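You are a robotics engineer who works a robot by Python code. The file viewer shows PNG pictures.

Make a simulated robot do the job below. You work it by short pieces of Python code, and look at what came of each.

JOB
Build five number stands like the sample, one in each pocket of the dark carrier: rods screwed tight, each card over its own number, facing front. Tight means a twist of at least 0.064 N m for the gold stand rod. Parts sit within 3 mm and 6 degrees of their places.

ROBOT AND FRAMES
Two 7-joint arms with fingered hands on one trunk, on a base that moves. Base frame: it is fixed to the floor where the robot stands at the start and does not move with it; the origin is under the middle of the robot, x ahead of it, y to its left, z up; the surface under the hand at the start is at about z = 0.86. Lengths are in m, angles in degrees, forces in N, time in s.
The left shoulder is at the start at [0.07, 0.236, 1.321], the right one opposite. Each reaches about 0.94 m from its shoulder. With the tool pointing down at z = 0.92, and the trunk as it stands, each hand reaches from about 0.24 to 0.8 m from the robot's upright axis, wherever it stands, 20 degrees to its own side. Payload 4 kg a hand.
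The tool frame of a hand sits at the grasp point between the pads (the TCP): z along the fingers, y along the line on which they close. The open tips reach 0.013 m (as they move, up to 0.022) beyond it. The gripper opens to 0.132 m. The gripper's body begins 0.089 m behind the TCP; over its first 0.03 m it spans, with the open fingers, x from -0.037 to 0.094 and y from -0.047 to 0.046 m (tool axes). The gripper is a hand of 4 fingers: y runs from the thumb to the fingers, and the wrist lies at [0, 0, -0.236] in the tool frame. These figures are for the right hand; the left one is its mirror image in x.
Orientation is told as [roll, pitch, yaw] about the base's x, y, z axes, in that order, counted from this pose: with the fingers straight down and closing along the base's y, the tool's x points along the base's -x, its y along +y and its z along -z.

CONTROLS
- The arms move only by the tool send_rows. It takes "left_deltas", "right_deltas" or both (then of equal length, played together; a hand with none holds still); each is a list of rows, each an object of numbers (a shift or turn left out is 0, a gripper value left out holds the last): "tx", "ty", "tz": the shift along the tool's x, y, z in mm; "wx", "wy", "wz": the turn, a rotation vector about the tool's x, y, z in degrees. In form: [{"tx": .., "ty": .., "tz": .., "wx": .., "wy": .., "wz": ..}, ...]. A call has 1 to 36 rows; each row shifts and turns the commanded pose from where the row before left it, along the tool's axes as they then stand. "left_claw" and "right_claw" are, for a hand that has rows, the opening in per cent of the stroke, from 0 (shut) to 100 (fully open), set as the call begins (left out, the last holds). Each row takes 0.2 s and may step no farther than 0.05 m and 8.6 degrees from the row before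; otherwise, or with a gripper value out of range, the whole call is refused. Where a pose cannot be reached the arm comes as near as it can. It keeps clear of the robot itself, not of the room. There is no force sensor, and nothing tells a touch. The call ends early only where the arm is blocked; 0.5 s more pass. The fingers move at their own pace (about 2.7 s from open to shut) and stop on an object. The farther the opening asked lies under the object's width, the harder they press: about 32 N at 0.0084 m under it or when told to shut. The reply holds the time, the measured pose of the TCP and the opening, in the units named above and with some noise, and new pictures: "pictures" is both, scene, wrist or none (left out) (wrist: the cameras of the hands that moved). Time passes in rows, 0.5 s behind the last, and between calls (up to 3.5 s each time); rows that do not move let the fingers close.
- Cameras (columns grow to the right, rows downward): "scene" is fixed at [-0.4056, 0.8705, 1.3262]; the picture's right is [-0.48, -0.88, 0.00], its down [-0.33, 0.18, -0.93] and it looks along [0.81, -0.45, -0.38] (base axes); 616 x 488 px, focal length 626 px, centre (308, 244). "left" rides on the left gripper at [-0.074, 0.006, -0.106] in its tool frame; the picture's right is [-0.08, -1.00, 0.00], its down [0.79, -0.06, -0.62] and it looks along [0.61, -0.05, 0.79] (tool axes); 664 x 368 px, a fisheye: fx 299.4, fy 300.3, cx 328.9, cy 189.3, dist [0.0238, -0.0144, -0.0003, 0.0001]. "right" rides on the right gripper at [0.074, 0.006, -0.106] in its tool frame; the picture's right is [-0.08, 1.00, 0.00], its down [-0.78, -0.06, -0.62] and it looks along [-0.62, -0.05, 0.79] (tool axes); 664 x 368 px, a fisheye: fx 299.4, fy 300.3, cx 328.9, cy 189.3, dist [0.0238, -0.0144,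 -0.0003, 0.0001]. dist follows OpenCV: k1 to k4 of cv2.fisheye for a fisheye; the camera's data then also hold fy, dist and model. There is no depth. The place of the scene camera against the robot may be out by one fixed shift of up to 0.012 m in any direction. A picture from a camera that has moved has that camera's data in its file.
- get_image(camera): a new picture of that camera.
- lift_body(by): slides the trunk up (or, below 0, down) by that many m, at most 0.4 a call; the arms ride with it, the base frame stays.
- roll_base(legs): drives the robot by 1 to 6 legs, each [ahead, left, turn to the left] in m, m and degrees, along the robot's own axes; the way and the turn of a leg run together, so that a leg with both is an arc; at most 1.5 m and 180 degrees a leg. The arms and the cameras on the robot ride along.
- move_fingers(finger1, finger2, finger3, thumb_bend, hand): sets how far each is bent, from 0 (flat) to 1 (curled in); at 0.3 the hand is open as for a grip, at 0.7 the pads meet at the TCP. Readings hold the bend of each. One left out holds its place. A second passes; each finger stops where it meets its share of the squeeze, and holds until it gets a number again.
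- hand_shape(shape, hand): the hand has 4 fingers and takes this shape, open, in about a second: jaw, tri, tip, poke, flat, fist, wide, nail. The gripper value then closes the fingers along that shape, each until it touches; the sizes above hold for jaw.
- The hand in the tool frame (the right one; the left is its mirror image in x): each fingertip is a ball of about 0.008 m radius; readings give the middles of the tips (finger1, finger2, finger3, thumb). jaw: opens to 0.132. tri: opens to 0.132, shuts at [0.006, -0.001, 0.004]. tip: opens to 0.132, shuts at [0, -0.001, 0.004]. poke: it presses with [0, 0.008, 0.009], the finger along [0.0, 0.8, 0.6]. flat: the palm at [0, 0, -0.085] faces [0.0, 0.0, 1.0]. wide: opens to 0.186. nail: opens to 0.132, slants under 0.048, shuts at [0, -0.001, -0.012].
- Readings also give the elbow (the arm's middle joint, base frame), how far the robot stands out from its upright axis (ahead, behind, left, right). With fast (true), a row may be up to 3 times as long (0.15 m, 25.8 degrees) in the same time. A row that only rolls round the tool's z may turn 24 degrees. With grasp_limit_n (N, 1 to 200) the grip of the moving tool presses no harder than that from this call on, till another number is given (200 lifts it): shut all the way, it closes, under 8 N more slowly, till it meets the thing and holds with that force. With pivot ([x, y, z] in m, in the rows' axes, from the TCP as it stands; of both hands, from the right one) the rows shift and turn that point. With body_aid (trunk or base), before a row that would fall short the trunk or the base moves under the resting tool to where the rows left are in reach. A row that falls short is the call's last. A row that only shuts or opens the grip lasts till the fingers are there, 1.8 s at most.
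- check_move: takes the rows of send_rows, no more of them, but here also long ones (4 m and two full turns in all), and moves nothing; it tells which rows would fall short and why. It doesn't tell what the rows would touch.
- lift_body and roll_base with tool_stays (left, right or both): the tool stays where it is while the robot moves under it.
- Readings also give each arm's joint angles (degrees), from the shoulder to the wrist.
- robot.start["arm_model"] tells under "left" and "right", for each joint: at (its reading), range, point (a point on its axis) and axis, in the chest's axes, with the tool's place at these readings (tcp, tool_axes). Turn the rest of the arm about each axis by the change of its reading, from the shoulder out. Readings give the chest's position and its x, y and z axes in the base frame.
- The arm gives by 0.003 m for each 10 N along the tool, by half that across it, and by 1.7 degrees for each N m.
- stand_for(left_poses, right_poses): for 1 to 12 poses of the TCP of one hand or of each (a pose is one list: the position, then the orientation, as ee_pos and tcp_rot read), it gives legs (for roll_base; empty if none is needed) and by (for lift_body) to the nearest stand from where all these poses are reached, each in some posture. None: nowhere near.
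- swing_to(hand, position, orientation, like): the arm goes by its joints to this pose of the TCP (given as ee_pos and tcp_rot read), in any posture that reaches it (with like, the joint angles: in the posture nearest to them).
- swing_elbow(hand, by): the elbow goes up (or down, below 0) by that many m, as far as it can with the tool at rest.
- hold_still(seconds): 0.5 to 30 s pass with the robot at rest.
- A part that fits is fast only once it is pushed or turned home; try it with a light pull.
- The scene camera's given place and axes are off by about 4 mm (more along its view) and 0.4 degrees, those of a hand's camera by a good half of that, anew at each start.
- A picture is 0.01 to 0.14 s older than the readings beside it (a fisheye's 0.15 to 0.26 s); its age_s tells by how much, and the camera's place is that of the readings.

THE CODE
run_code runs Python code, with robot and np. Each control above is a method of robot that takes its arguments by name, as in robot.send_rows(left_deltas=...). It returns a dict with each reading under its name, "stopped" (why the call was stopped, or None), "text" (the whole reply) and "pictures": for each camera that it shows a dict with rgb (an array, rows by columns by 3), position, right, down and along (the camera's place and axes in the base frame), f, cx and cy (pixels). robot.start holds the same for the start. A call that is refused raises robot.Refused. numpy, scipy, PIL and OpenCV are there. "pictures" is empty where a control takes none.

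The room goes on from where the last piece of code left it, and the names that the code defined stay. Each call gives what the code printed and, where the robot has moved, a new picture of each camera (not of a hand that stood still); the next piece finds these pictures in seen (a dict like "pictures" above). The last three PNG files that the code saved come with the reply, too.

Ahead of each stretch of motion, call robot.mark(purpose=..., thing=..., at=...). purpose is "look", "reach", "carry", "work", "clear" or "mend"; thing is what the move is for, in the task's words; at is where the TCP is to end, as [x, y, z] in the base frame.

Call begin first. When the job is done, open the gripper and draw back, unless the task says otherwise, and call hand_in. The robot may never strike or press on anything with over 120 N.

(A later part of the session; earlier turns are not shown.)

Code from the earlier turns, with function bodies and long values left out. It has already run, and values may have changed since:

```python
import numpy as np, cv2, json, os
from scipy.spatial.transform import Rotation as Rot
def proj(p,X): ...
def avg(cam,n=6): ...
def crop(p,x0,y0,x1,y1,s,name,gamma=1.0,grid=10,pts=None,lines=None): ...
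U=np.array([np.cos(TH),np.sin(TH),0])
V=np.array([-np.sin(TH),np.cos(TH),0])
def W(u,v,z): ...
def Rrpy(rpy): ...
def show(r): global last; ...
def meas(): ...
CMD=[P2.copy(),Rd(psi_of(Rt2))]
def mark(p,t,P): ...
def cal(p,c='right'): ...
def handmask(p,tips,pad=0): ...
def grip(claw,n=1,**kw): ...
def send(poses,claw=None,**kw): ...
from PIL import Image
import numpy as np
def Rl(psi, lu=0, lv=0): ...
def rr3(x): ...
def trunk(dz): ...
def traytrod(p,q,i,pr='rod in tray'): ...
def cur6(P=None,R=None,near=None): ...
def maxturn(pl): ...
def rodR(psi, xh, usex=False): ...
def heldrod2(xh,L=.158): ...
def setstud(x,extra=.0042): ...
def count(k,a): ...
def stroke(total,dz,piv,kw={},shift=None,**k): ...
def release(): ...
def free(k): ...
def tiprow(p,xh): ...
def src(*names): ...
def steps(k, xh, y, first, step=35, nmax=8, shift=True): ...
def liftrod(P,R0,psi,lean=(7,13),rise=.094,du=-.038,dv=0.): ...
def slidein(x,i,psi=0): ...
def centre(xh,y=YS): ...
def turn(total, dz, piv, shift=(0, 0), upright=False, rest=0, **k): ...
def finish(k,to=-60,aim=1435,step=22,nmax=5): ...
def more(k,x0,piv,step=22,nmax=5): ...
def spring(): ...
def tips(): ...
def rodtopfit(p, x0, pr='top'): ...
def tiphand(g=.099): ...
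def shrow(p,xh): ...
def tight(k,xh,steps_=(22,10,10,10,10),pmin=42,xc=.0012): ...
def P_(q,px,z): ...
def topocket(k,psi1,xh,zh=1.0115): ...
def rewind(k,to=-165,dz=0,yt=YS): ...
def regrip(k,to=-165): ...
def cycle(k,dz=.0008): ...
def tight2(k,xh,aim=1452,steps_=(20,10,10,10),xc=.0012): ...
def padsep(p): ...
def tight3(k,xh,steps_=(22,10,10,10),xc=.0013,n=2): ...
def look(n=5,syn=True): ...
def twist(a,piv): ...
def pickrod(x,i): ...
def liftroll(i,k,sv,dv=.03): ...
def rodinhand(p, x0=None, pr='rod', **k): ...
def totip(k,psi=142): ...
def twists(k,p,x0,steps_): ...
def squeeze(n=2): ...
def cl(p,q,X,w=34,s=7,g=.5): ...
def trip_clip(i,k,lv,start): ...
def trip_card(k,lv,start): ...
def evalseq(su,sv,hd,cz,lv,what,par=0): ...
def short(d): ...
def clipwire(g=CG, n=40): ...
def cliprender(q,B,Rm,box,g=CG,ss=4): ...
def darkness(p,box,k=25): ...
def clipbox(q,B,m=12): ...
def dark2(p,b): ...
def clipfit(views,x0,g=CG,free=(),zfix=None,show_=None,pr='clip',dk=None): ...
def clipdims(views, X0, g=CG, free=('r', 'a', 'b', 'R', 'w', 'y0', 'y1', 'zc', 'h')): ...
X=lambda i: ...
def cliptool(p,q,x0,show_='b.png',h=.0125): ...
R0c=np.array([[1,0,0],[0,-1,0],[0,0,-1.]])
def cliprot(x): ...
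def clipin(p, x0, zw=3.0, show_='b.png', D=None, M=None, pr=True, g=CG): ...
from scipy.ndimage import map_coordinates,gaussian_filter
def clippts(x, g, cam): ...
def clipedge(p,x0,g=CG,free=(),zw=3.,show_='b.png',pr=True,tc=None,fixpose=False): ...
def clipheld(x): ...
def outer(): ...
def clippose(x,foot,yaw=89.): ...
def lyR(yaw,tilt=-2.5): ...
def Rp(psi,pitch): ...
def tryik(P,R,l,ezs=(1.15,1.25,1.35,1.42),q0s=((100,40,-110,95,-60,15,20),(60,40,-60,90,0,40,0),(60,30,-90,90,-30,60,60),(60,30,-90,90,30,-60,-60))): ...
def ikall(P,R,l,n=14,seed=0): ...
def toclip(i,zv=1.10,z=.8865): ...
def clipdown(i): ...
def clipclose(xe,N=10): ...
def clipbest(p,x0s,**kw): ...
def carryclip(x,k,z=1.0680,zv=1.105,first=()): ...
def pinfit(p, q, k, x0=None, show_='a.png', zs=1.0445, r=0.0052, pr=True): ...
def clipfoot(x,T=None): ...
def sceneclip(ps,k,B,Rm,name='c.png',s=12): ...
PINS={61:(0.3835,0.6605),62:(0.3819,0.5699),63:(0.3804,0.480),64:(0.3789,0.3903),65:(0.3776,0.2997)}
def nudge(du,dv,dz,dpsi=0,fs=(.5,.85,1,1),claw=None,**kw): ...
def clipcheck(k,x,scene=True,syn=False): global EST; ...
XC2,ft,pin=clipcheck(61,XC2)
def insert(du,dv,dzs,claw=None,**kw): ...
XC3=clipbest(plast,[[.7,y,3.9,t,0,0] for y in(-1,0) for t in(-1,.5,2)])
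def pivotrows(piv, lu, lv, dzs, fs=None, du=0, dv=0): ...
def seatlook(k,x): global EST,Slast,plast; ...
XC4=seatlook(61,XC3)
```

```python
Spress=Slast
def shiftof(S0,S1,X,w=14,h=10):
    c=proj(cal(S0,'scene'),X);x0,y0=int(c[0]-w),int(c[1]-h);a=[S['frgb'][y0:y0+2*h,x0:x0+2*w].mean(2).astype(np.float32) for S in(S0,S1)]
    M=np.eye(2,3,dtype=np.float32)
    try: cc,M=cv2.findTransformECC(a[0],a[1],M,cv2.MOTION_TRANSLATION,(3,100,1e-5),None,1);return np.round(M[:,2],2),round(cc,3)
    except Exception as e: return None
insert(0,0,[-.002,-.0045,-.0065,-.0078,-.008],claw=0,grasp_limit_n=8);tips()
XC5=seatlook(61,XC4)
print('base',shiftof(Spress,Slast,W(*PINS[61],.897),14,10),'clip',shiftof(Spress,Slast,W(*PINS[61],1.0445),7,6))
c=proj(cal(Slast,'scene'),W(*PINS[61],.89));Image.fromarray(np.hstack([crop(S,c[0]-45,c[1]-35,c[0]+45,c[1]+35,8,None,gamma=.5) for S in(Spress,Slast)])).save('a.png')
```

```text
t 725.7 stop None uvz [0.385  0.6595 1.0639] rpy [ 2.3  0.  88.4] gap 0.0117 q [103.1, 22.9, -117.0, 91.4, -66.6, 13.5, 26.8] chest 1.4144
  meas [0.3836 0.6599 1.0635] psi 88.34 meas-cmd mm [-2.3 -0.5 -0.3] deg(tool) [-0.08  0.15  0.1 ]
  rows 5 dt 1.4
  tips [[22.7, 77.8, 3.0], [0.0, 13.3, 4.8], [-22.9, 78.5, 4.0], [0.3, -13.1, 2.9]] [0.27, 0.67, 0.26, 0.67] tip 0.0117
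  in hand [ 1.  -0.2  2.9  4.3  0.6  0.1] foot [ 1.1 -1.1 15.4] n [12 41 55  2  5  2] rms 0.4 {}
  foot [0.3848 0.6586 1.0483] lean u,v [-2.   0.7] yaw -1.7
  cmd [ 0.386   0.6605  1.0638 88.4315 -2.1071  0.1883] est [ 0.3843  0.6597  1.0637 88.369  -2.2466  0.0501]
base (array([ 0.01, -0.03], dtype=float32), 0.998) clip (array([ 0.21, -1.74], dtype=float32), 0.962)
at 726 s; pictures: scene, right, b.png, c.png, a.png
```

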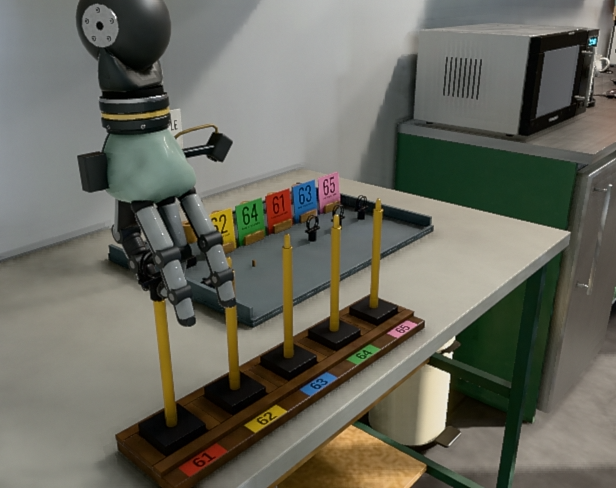

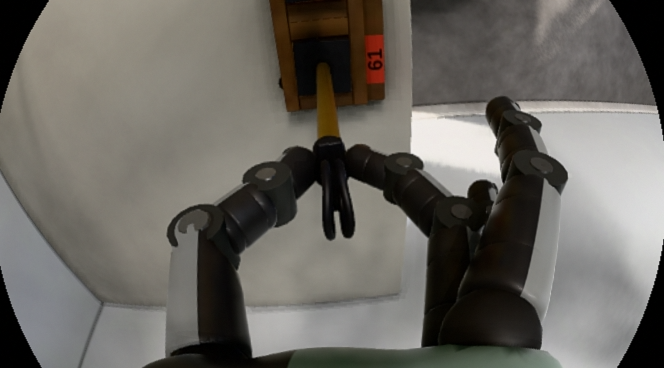

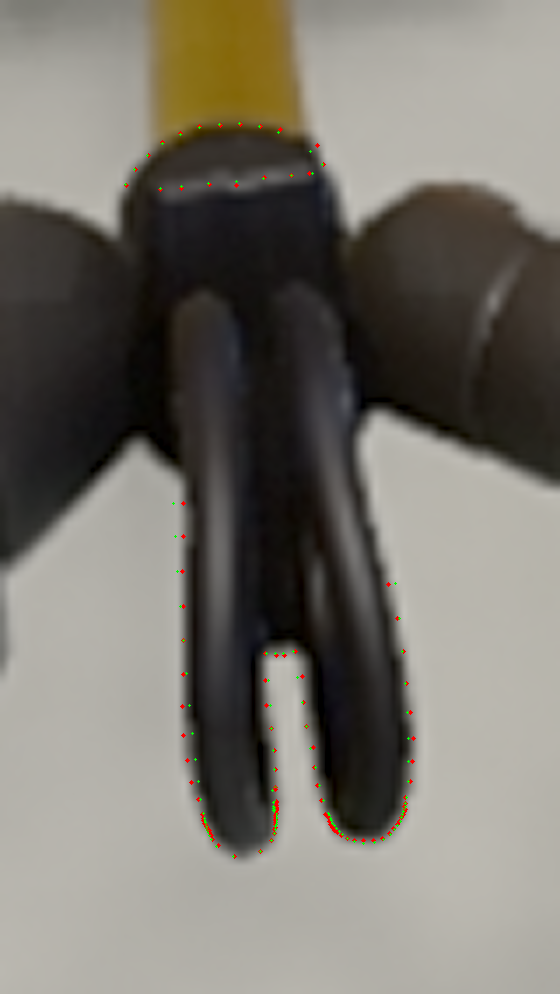

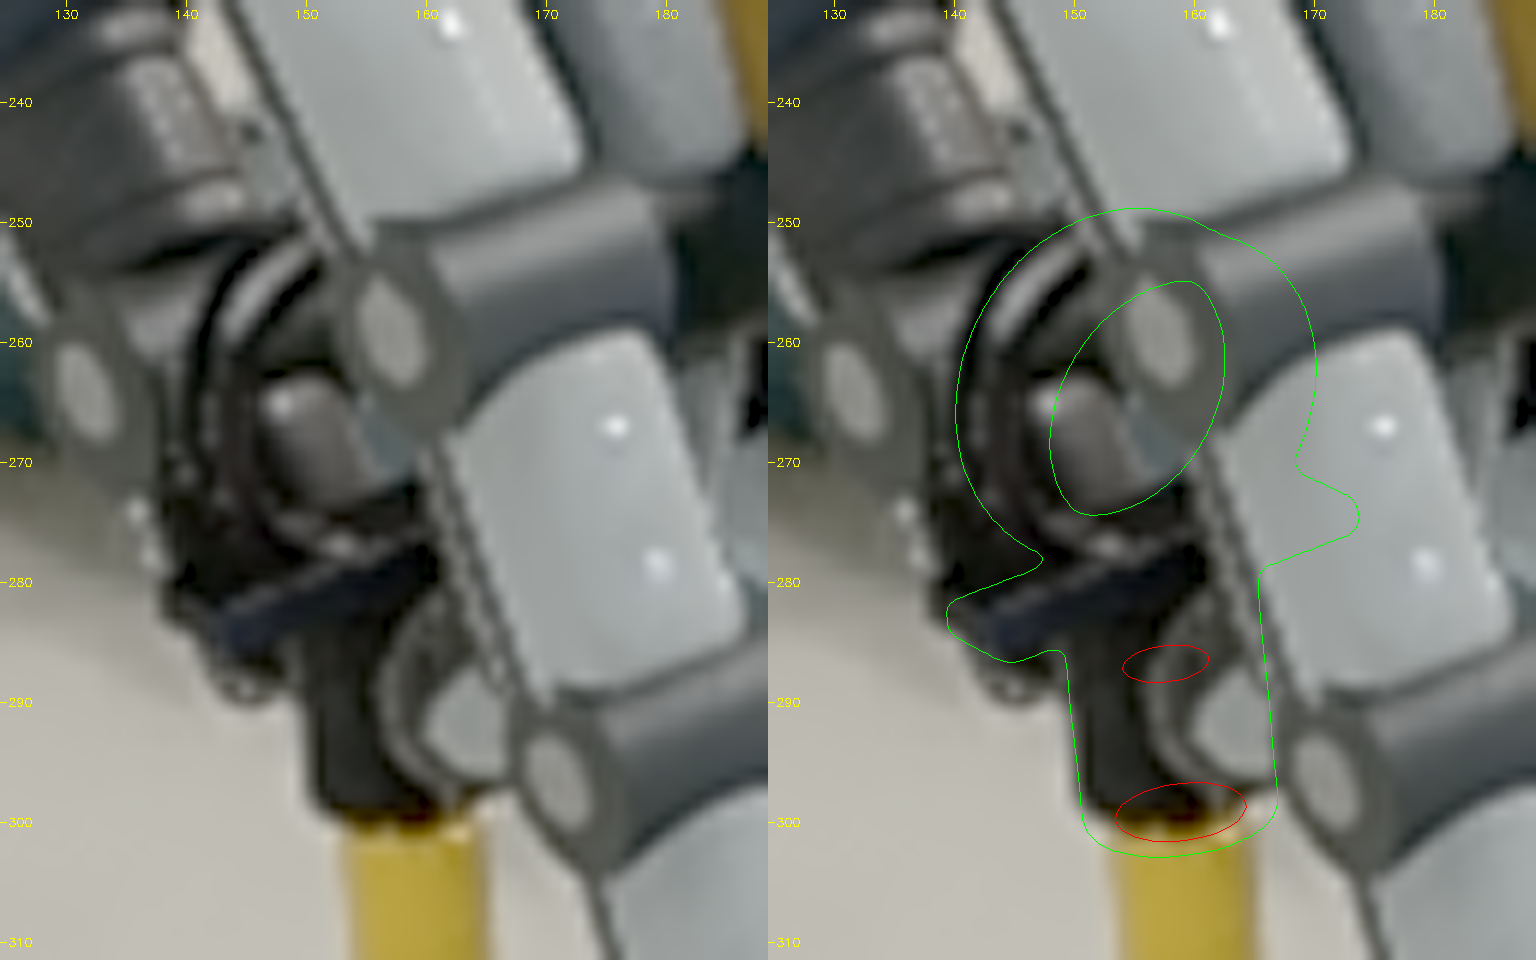

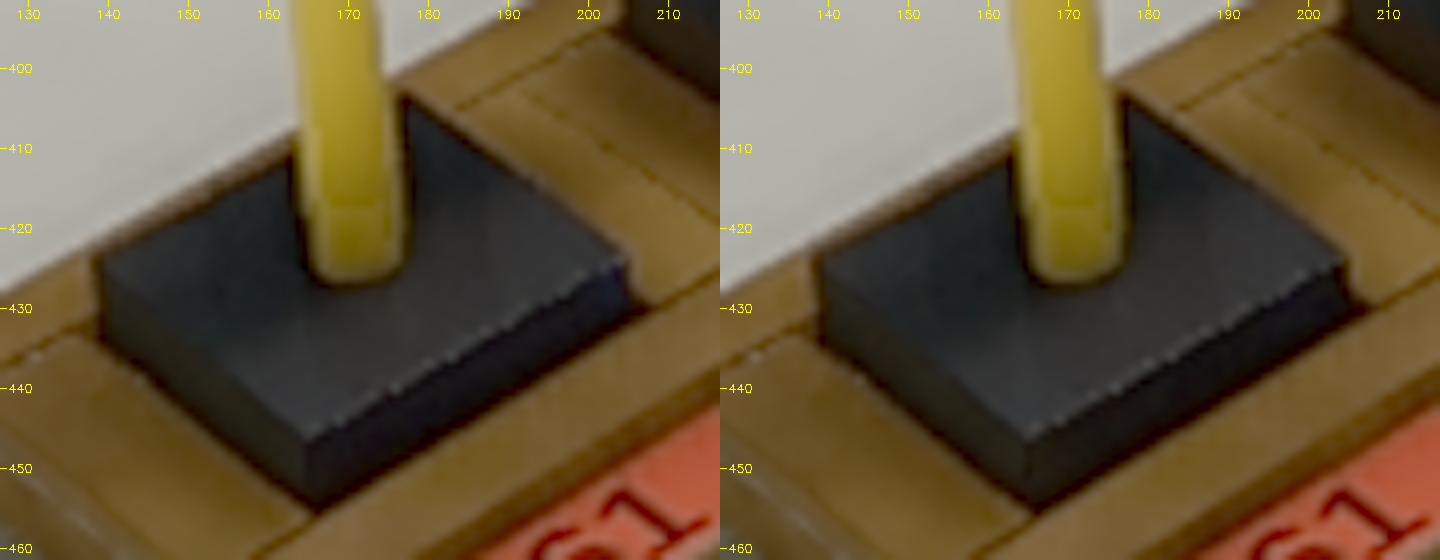

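```python
pl=pivotrows(np.array([0,0,.0154]),-1.3,0,[-.004,-.010,-.0145,-.0145,-.011,-.006,-.001,.002,.0035],[.3,.7,1,1,1,1,1,1,1])
send(pl);tips()
XC5=seatlook(61,XC5);S_a=Slast
```

```text
t 727.7 stop None uvz [0.386  0.6584 1.0615] rpy [ 3.4 -0.3 88.4] gap 0.0119 q [102.4, 23.5, -116.7, 90.8, -66.3, 13.9, 25.8] chest 1.4145
  meas [0.3855 0.6609 1.0609] psi 88.33 meas-cmd mm [-0.8  0.4  0.7] deg(tool) [ 0.06 -0.15  0.1 ]
  rows 9 dt 2.0
  tips [[22.7, 77.8, 3.0], [0.0, 13.3, 4.8], [-22.9, 78.5, 4.0], [0.3, -13.1, 2.9]] [0.27, 0.67, 0.26, 0.66] tip 0.0119
  in hand [ 0.9 -0.3  2.9  3.1  0.4 -0.3] foot [ 1.  -0.9 15.4] n [13 43 43  2  5  2] rms 0.45 {}
  foot [0.3858 0.6587 1.0458] lean u,v [0.3 0.1] yaw -1.3
  cmd [ 0.3863  0.6605  1.0603 88.4293 -3.4071  0.1884] est [ 0.3858  0.6596  1.0612 88.3645 -3.3651  0.368 ]
at 728 s; pictures: scene, b.png, c.png
```

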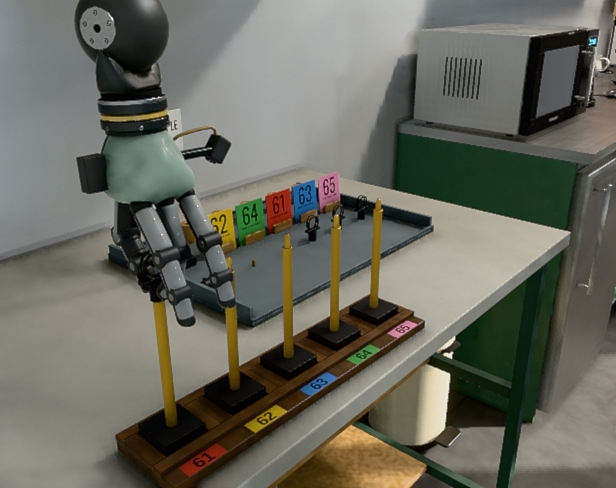

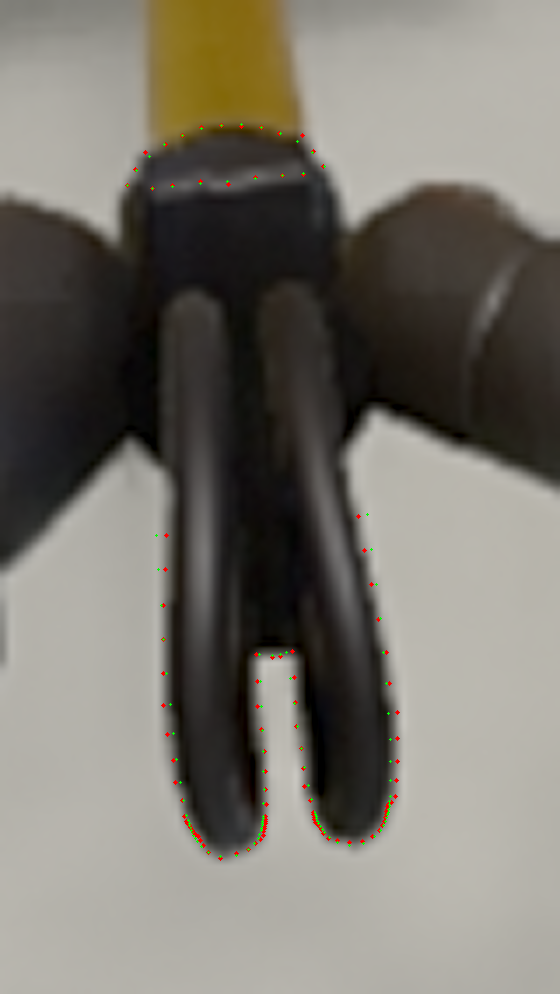

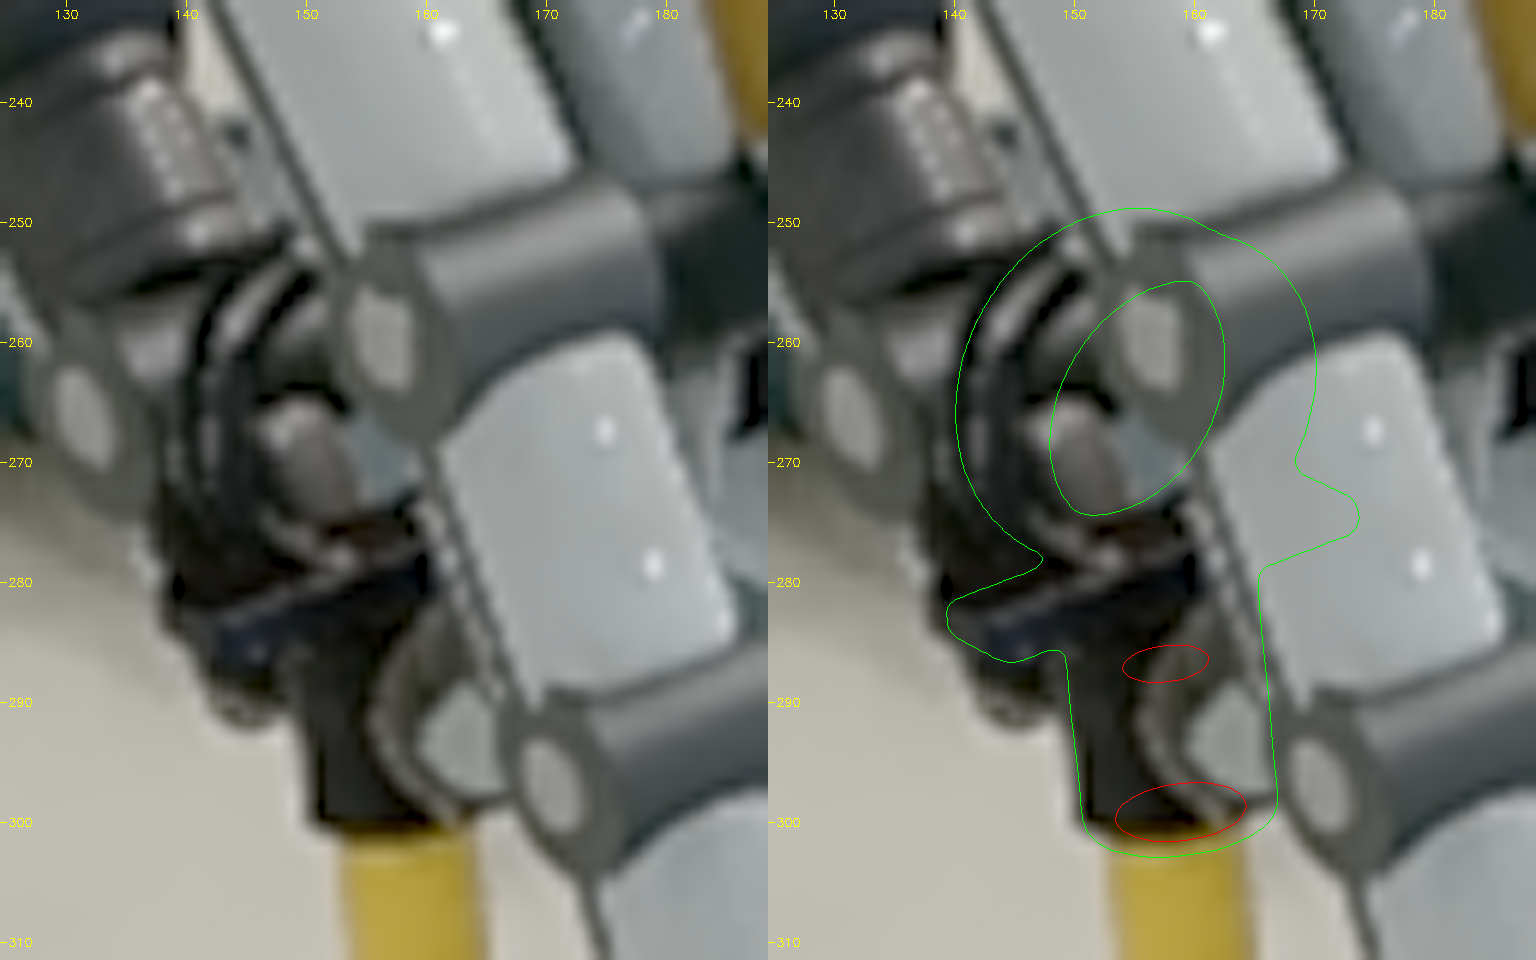

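```python
insert(-.0007,0,[0,.001,.003,.005,.007,.0085,.0085],claw=0,grasp_limit_n=200);tips()
XC6=seatlook(61,XC5);S_b=Slast
print('clip',shiftof(Spress,Slast,W(*PINS[61],1.0445),7,6),shiftof(S_a,Slast,W(*PINS[61],1.0445),7,6),'base',shiftof(Spress,Slast,W(*PINS[61],.897),14,10))
```

```text
t 729.2 stop None uvz [0.3854 0.6582 1.0582] rpy [ 3.3 -0.5 88.2] gap 0.0127 q [101.9, 23.3, -116.7, 90.2, -66.1, 13.7, 25.6] chest 1.4138
  meas [0.3853 0.6604 1.0579] psi 88.27 meas-cmd mm [-0.4 -0.1  6.1] deg(tool) [ 0.11 -0.42  0.16]
  rows 7 dt 1.5
  tips [[23.8, 78.5, 4.0], [-0.2, 13.3, 4.3], [-22.9, 78.5, 4.0], [-0.5, -11.5, 2.1]] [0.26, 0.68, 0.26, 0.67] tip 0.0127
  in hand [0.6 0.6 1.  3.6 1.3 0.2] foot [ 0.9 -0.2 13.5] n [12 42 53  2  5  2] rms 0.52 {}
  foot [0.3847 0.6585 1.0446] lean u,v [-0.3  0.8] yaw -1.9
  cmd [ 0.3856  0.6605  1.0518 88.4293 -3.4071  0.1884] est [ 0.3853  0.6593  1.058  88.2332 -3.2824  0.6057]
clip (array([-0.2 ,  0.59], dtype=float32), 0.931) (array([-0.35,  1.06], dtype=float32), 0.892) base (array([-0.07, -0.05], dtype=float32), 0.998)
at 729 s; pictures: scene, b.png, c.png
```

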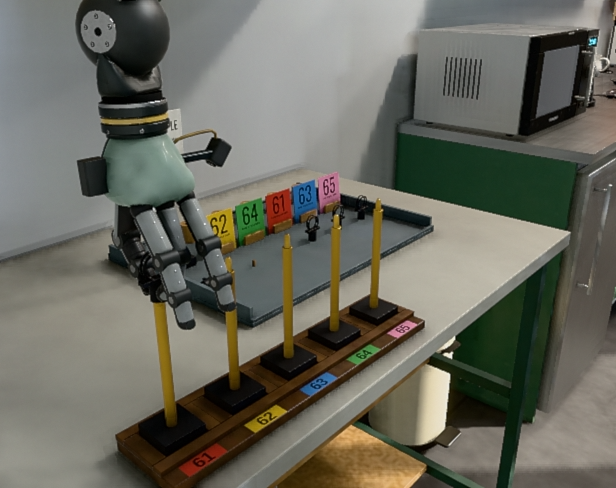

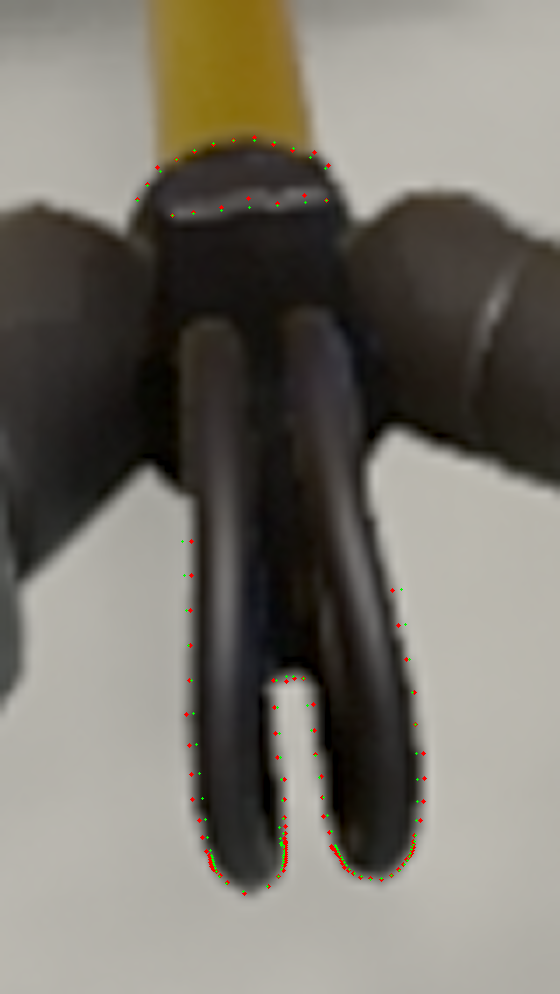

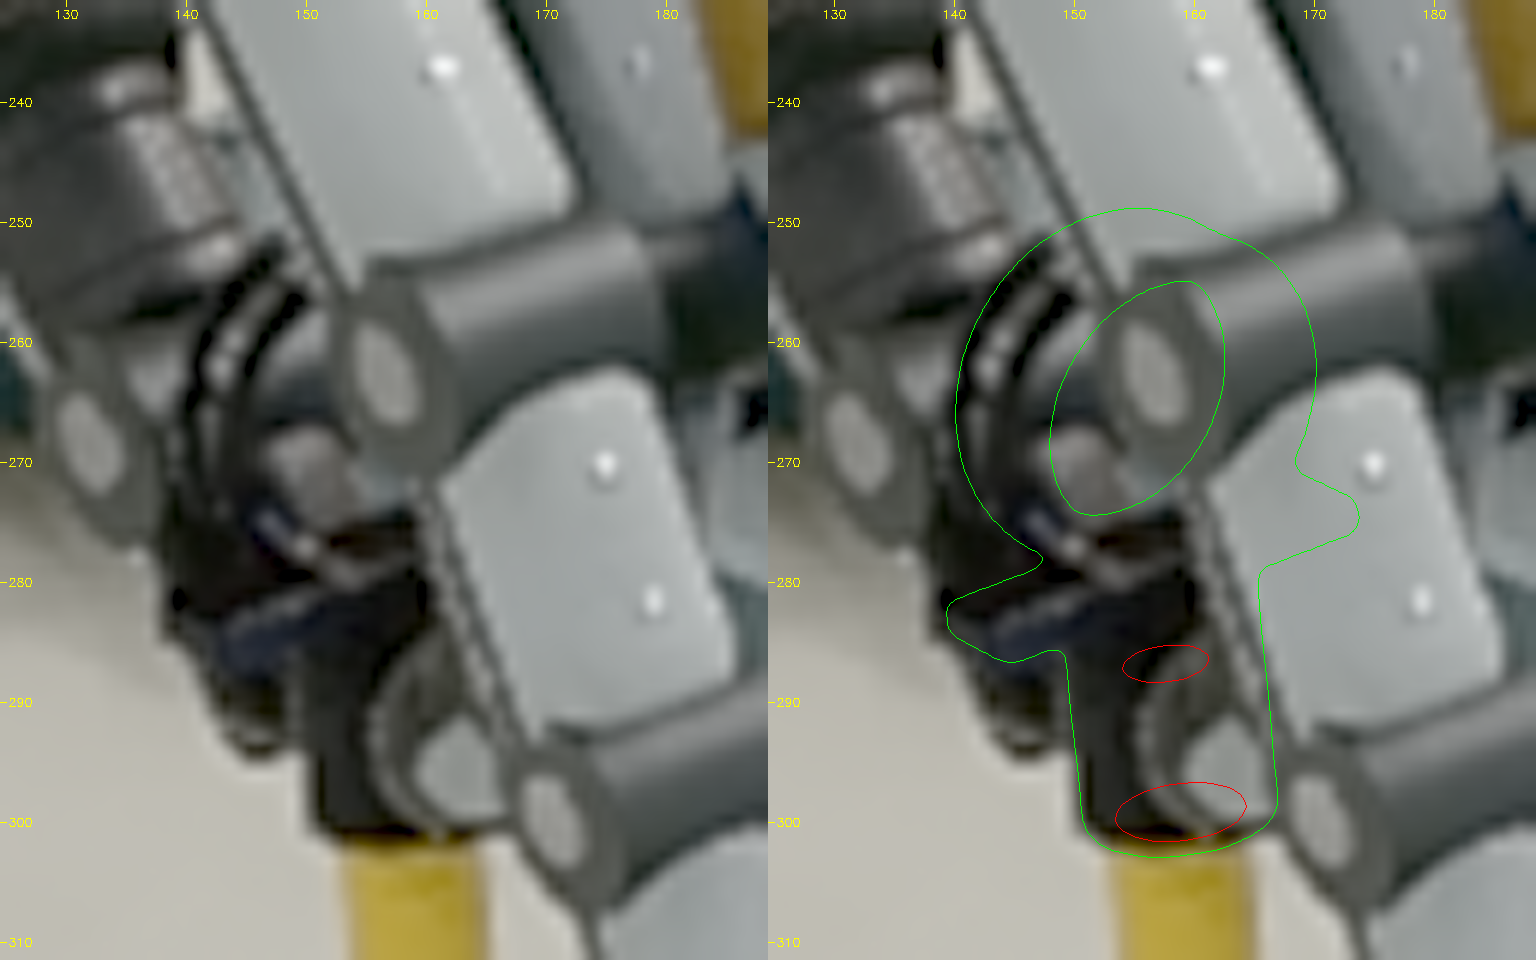

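```python
def footrow(S,k):
    qs=cal(S,'scene');c=proj(qs,W(*PINS[k],1.0445));im=S['frgb'];g=(im[...,0]+im[...,1])/2;r=np.arange(c[1]-5,c[1]+12,.05)
    pf=np.mean([map_coordinates(g,[r,np.full_like(r,c[0]+o)+.09*(r-c[1])],order=1) for o in(-2.5,-1.5,-.5,.5)],0);hi=np.median(pf[-80:]);j=len(pf)-1
    while j>0 and pf[j]>.55*hi: j-=1
    return round(r[j]-c[1],2)
print([footrow(S,61) for S in(Spress,S_a,S_b)])
insert(0,0,[.0015,.003,.003]);tips();XC6=seatlook(61,XC6);S_c=Slast;print('foot row',footrow(S_c,61))
```

```text
[np.float64(3.15), np.float64(2.7), np.float64(3.35)]
t 730.1 stop None uvz [0.3851 0.6596 1.0528] rpy [ 3.3 -0.5 88.3] gap 0.0122 q [101.4, 23.3, -116.8, 90.2, -65.7, 13.2, 25.6] chest 1.4143
  meas [0.384  0.6605 1.0526] psi 88.21 meas-cmd mm [-1.6  0.   3.8] deg(tool) [ 0.   -0.34  0.22]
  rows 3 dt 0.9
  tips [[23.8, 78.5, 4.0], [0.3, 11.6, 4.0], [-22.9, 78.5, 4.0], [-0.4, -11.0, 2.1]] [0.26, 0.69, 0.26, 0.67] tip 0.0122
  in hand [ 1.3  1.1 -5.   3.9  0.7  0.6] foot [1.4 0.2 7.5] n [ 8 42 59  2  5  2] rms 0.49 {}
  foot [0.3839 0.6587 1.0452] lean u,v [-0.6  0.2] yaw -2.3
  cmd [ 0.3856  0.6605  1.0488 88.4293 -3.4071  0.1884] est [ 0.3846  0.66    1.0527 88.2554 -3.3393  0.5627]
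foot row 4.25
at 730 s; pictures: scene, right, b.png, c.png
```

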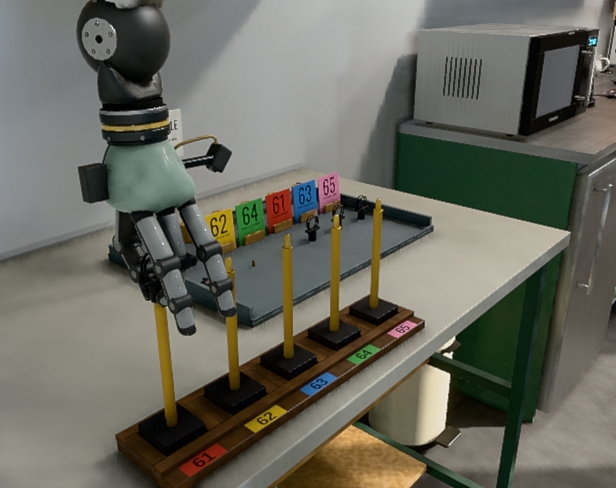

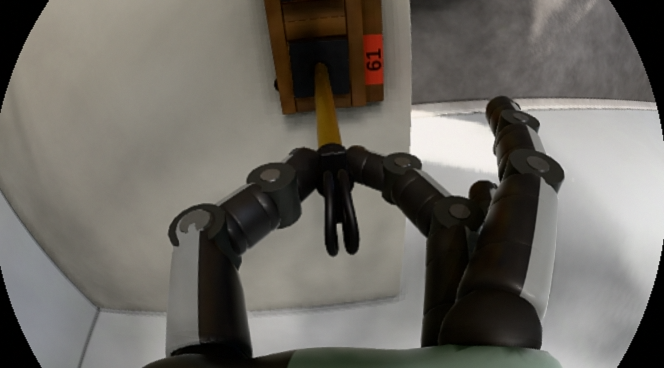

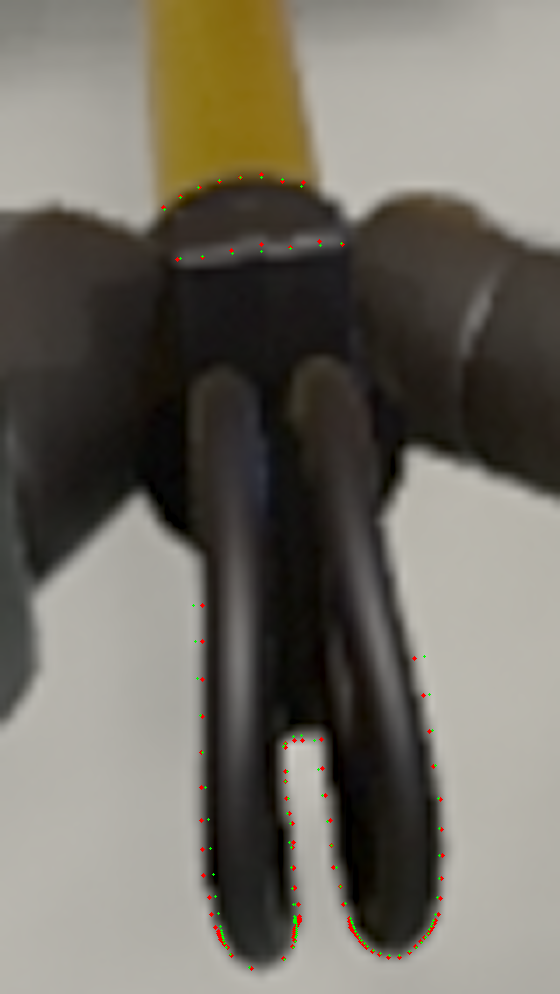

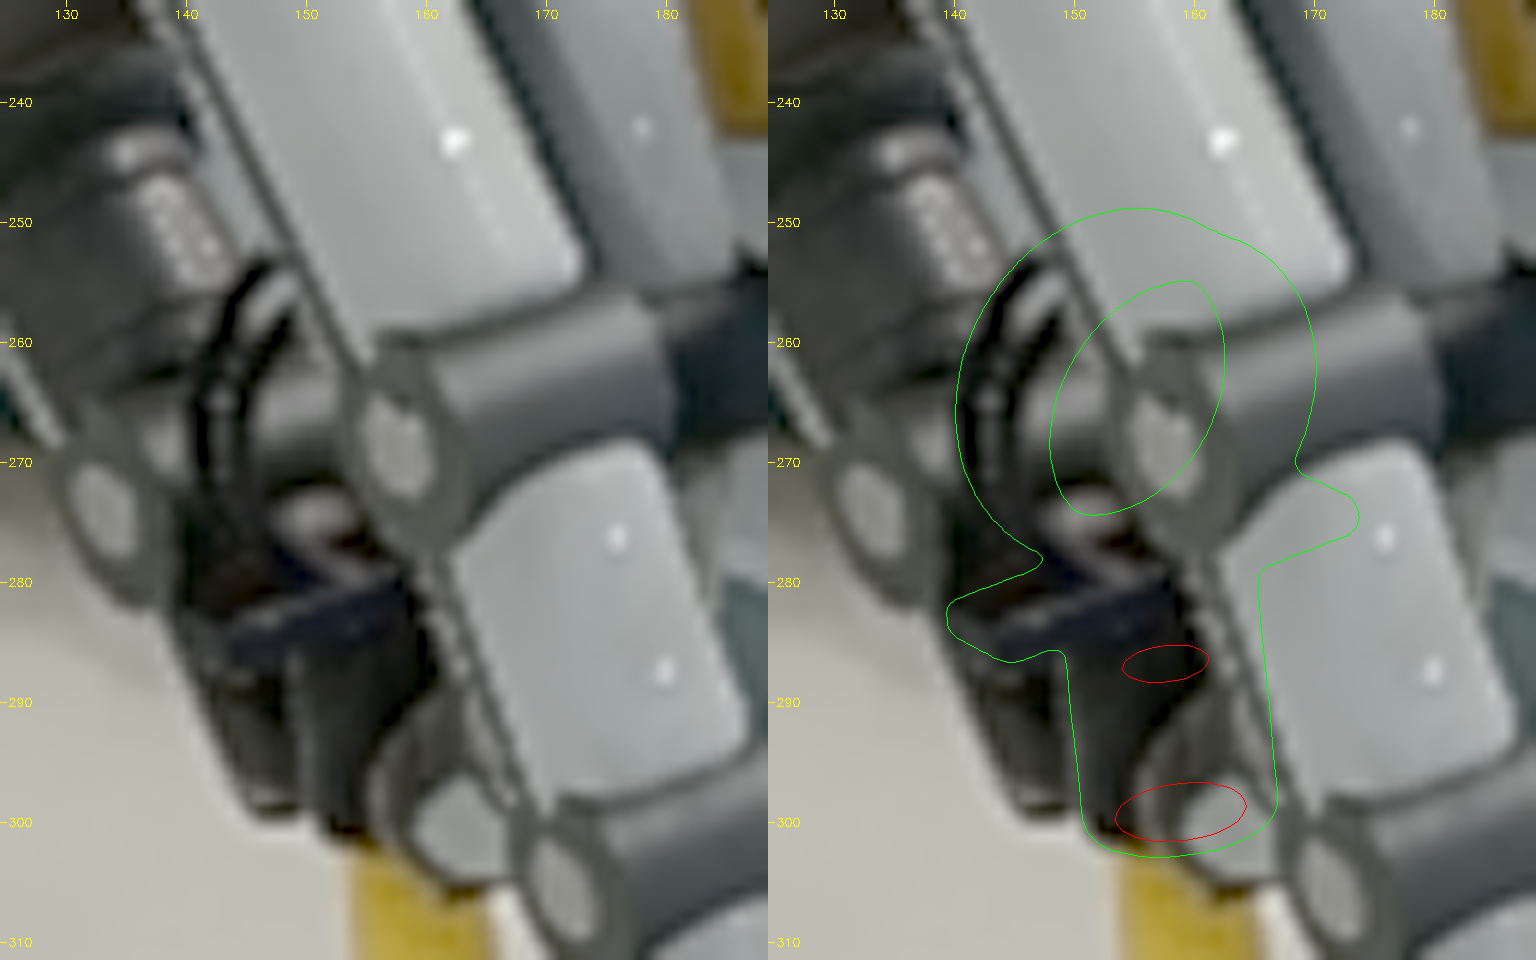

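```python
insert(0,0,[-.002,-.004,-.0055,-.0065,-.0065],claw=0,grasp_limit_n=8);tips()
XC7=seatlook(61,XC6+[0,0,.5,0,0,0]);S_d=Slast;print('foot row',footrow(S_d,61),'base',shiftof(S_c,S_d,W(*PINS[61],.897),14,10),'hand',shiftof(S_c,S_d,W(*PINS[61],1.16),25,20))
```

```text
t 731.3 stop None uvz [0.3851 0.6589 1.0546] rpy [ 3.4 -0.2 88.4] gap 0.011 q [101.7, 23.5, -116.7, 90.6, -66.1, 13.4, 25.7] chest 1.4128
  meas [0.3844 0.6589 1.0559] psi 88.24 meas-cmd mm [-1.2 -1.6  0.6] deg(tool) [ 0.12 -0.11  0.19]
  rows 5 dt 1.2
  tips [[22.7, 77.3, 3.4], [0.3, 11.6, 4.0], [-23.5, 76.4, 4.4], [0.2, -13.7, 2.8]] [0.27, 0.68, 0.27, 0.67] tip 0.011
  in hand [ 2.1  0.2 -4.3  2.6  0.4  0. ] foot [ 2.1 -0.4  8.2] n [ 9 42 42  2  5  2] rms 0.46 {}
  foot [0.3846 0.6568 1.047 ] lean u,v [0.7 0.2] yaw -1.7
  cmd [ 0.3856  0.6605  1.0553 88.4293 -3.4071  0.1884] est [ 0.3847  0.6589  1.0552 88.3223 -3.3363  0.2923]
foot row 3.05 base (array([0.03, 0.07], dtype=float32), 0.996) hand (array([-0.08, -1.64], dtype=float32), 0.945)
at 731 s; pictures: scene, b.png, c.png
```

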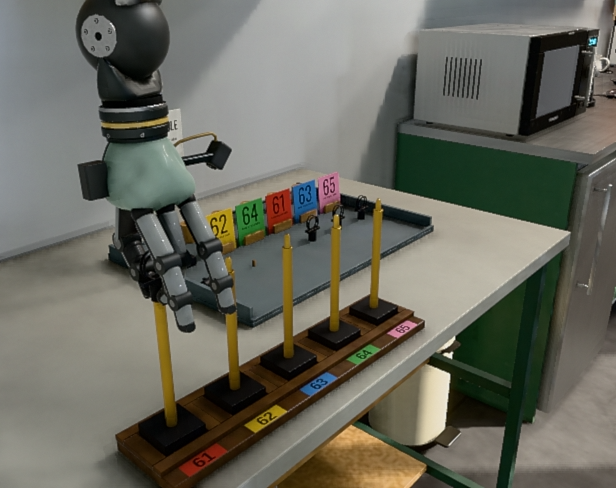

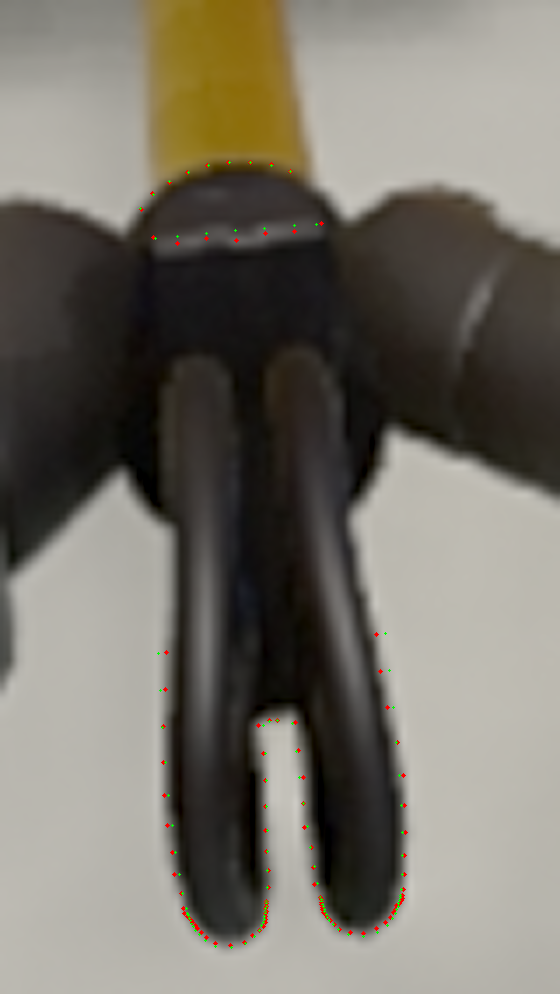

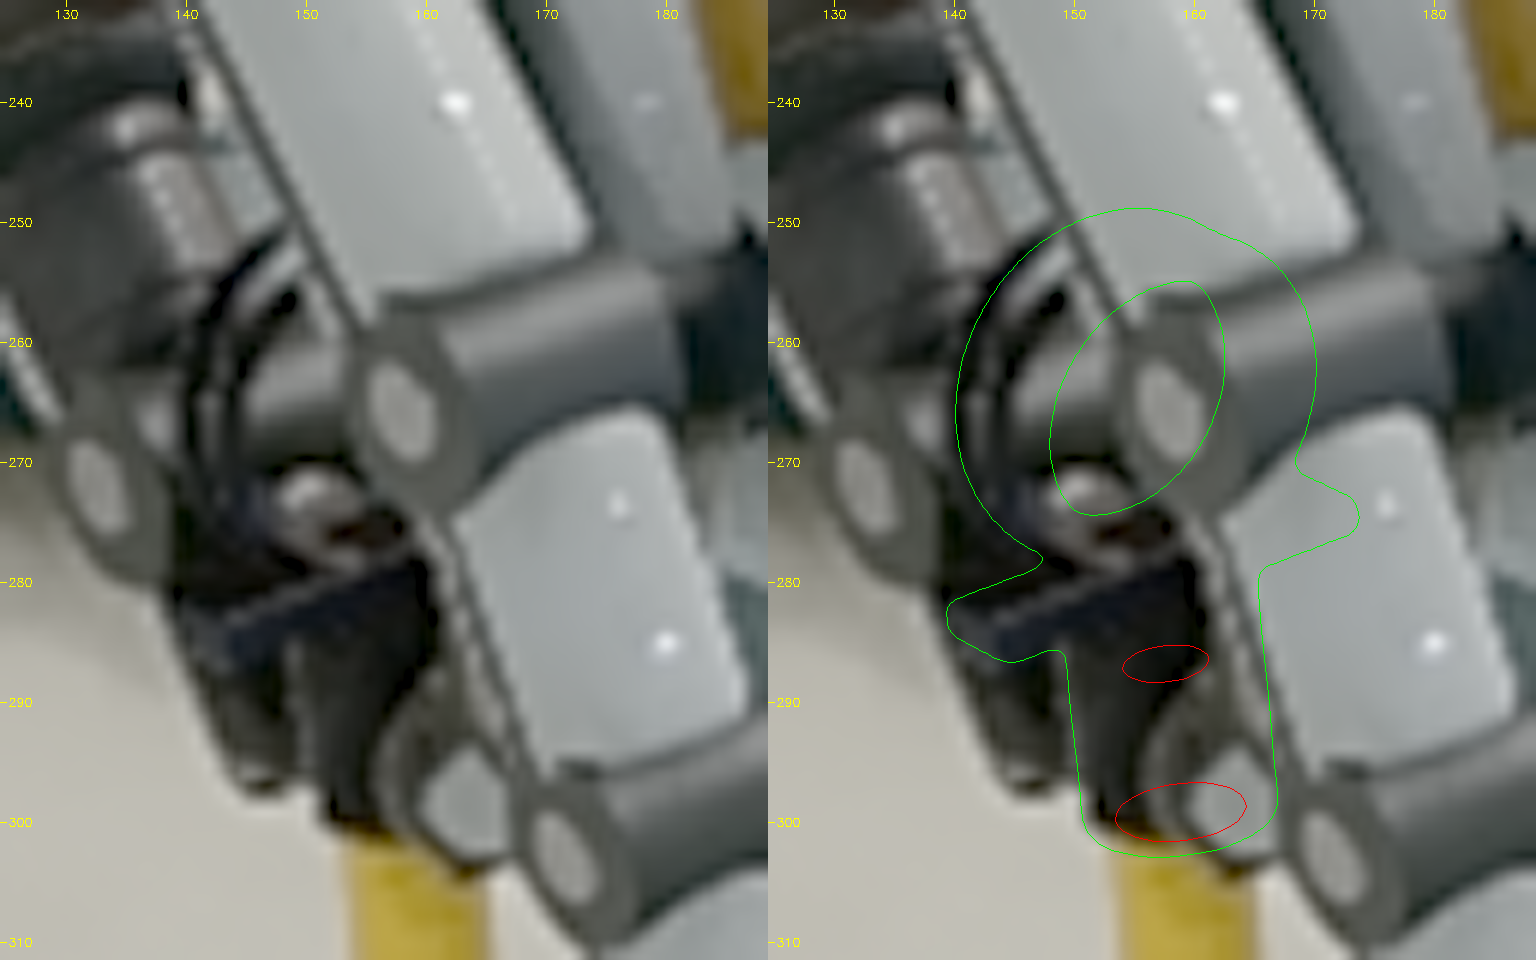

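```python
insert(0,0,[-.001,-.0022,-.003,-.003]);tips()
XC8=seatlook(61,XC7);S_e=Slast;print('foot row',footrow(S_e,61),'base',shiftof(S_d,S_e,W(*PINS[61],.897),14,10),'hand',shiftof(S_d,S_e,W(*PINS[61],1.16),25,20),'clip',shiftof(S_d,S_e,W(PINS[61][0],PINS[61][1]+.008,1.066),7,7))
```

```text
t 732.4 stop None uvz [0.384  0.6582 1.0584] rpy [ 3.3 -0.2 88.4] gap 0.0109 q [102.1, 23.5, -116.4, 90.9, -66.4, 13.5, 25.9] chest 1.4128
  meas [0.3838 0.6595 1.0588] psi 88.26 meas-cmd mm [-1.8 -1.   0.6] deg(tool) [ 0.09 -0.07  0.17]
  rows 4 dt 1.1
  tips [[23.3, 78.1, 5.0], [0.3, 11.6, 4.0], [-23.5, 76.4, 4.4], [0.2, -13.7, 2.8]] [0.26, 0.68, 0.27, 0.67] tip 0.0109
  in hand [ 2.1  0.1 -4.2  2.3  0.1 -0.3] foot [ 2.1 -0.5  8.3] n [ 9 42 41  2  5  2] rms 0.43 {}
  foot [0.3838 0.6568 1.0503] lean u,v [ 1.  -0.2] yaw -1.4
  cmd [ 0.3856  0.6605  1.0583 88.4293 -3.4071  0.1884] est [ 0.3839  0.6589  1.0586 88.3322 -3.3055  0.2733]
foot row 2.1 base (array([ 0.14, -0.04], dtype=float32), 0.994) hand (array([-0.44, -2.2 ], dtype=float32), 0.884) clip None
at 732 s; pictures: scene, right, b.png, c.png
```

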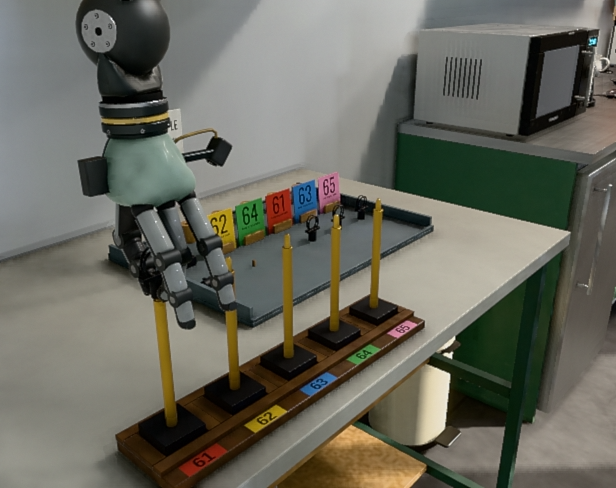

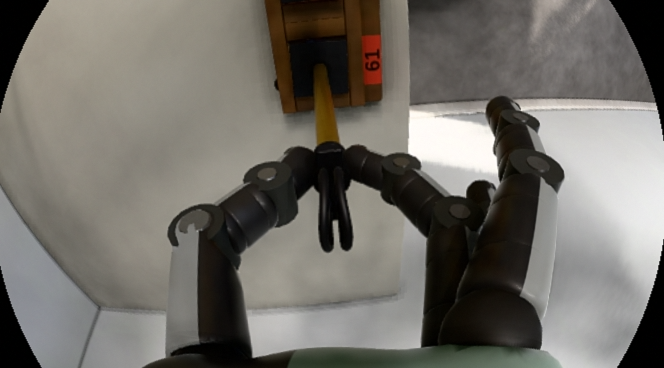

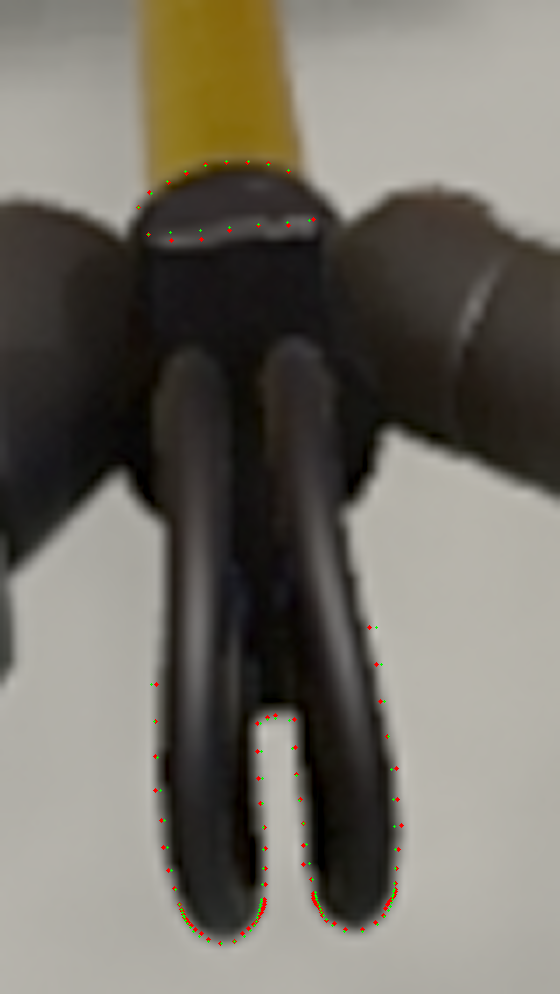

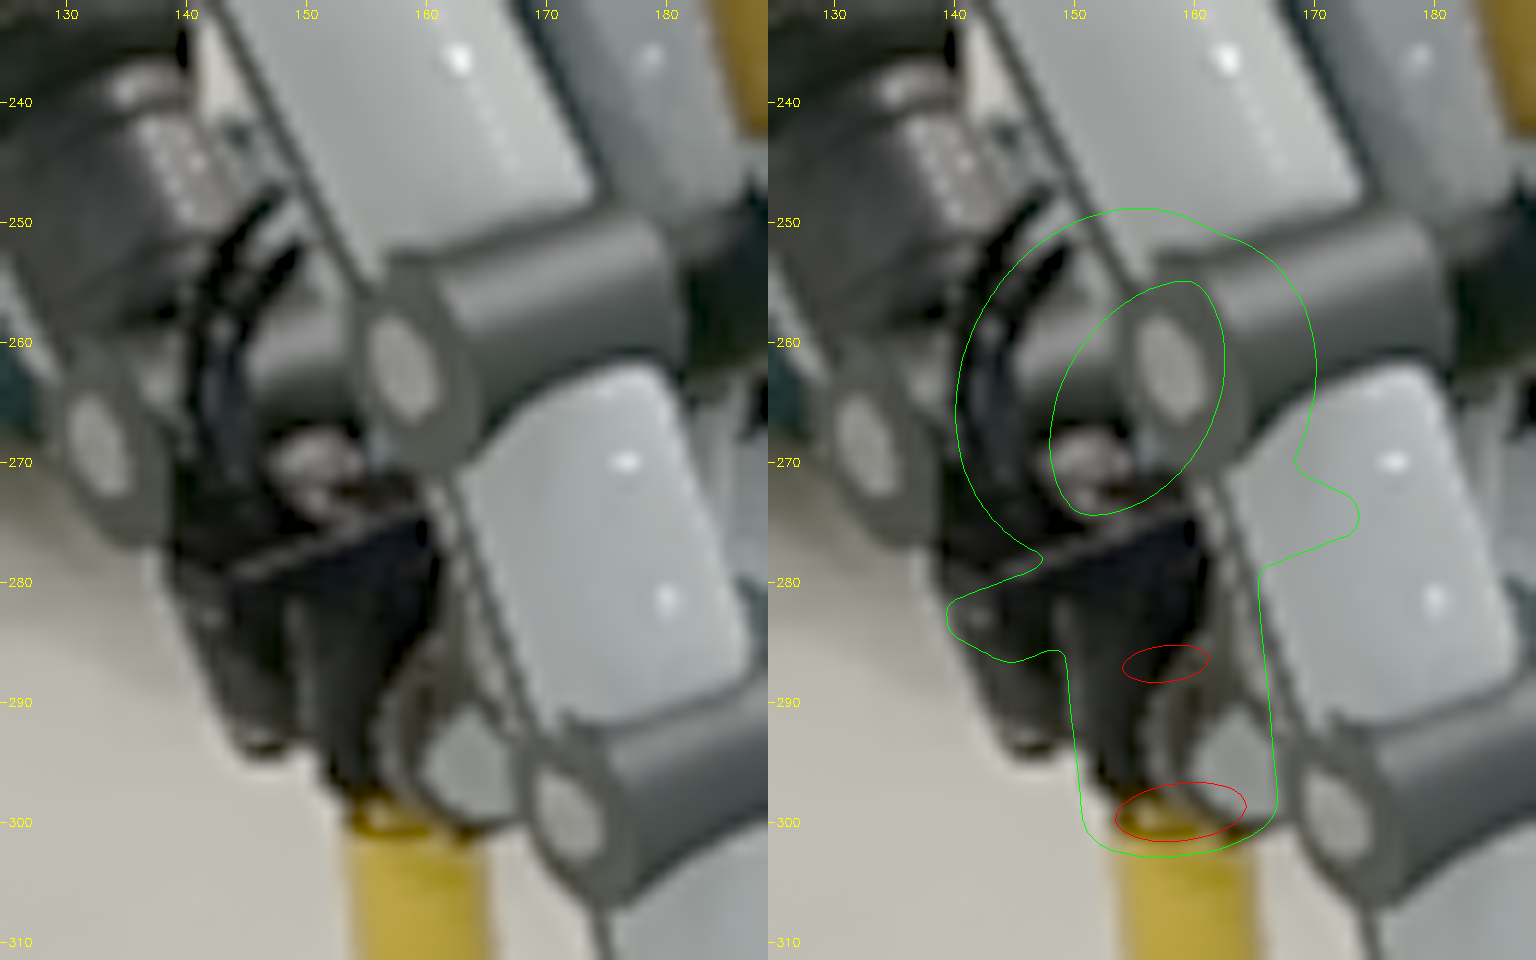

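```python
grip(22,n=1);tips()
XC9=seatlook(61,XC8+[0,0,4,0,0,0]);S_f=Slast;print('foot row',footrow(S_f,61))
```

```text
t 734.1 stop None uvz [0.3839 0.6583 1.0581] rpy [ 3.4 -0.3 88.4] gap 0.029 q [102.0, 23.5, -116.4, 90.8, -66.4, 13.5, 25.9] chest 1.4128
  meas [0.3837 0.6596 1.0585] psi 88.27 meas-cmd mm [-1.9 -0.9  0.3] deg(tool) [ 0.07 -0.07  0.16]
  rows 1 dt 1.7
  tips [[22.7, 101.8, -11.8], [0.0, 22.6, 5.0], [-22.7, 101.1, -10.2], [-0.1, -23.9, 3.4]] [0.02, 0.61, 0.02, 0.61] tip 0.029
  in hand [ 1.3 -0.  -0.1  3.6 -0.   0.1] foot [ 1.3 -0.8 12.3] n [13 42 51  2  5  2] rms 0.52 {}
  foot [0.3839 0.6577 1.046 ] lean u,v [-0.2 -0.2] yaw -1.8
  cmd [ 0.3856  0.6605  1.0583 88.4293 -3.4071  0.1884] est [ 0.3838  0.6589  1.0583 88.3361 -3.3606  0.3241]
foot row 3.15
at 734 s; pictures: scene, right, b.png, c.png
```

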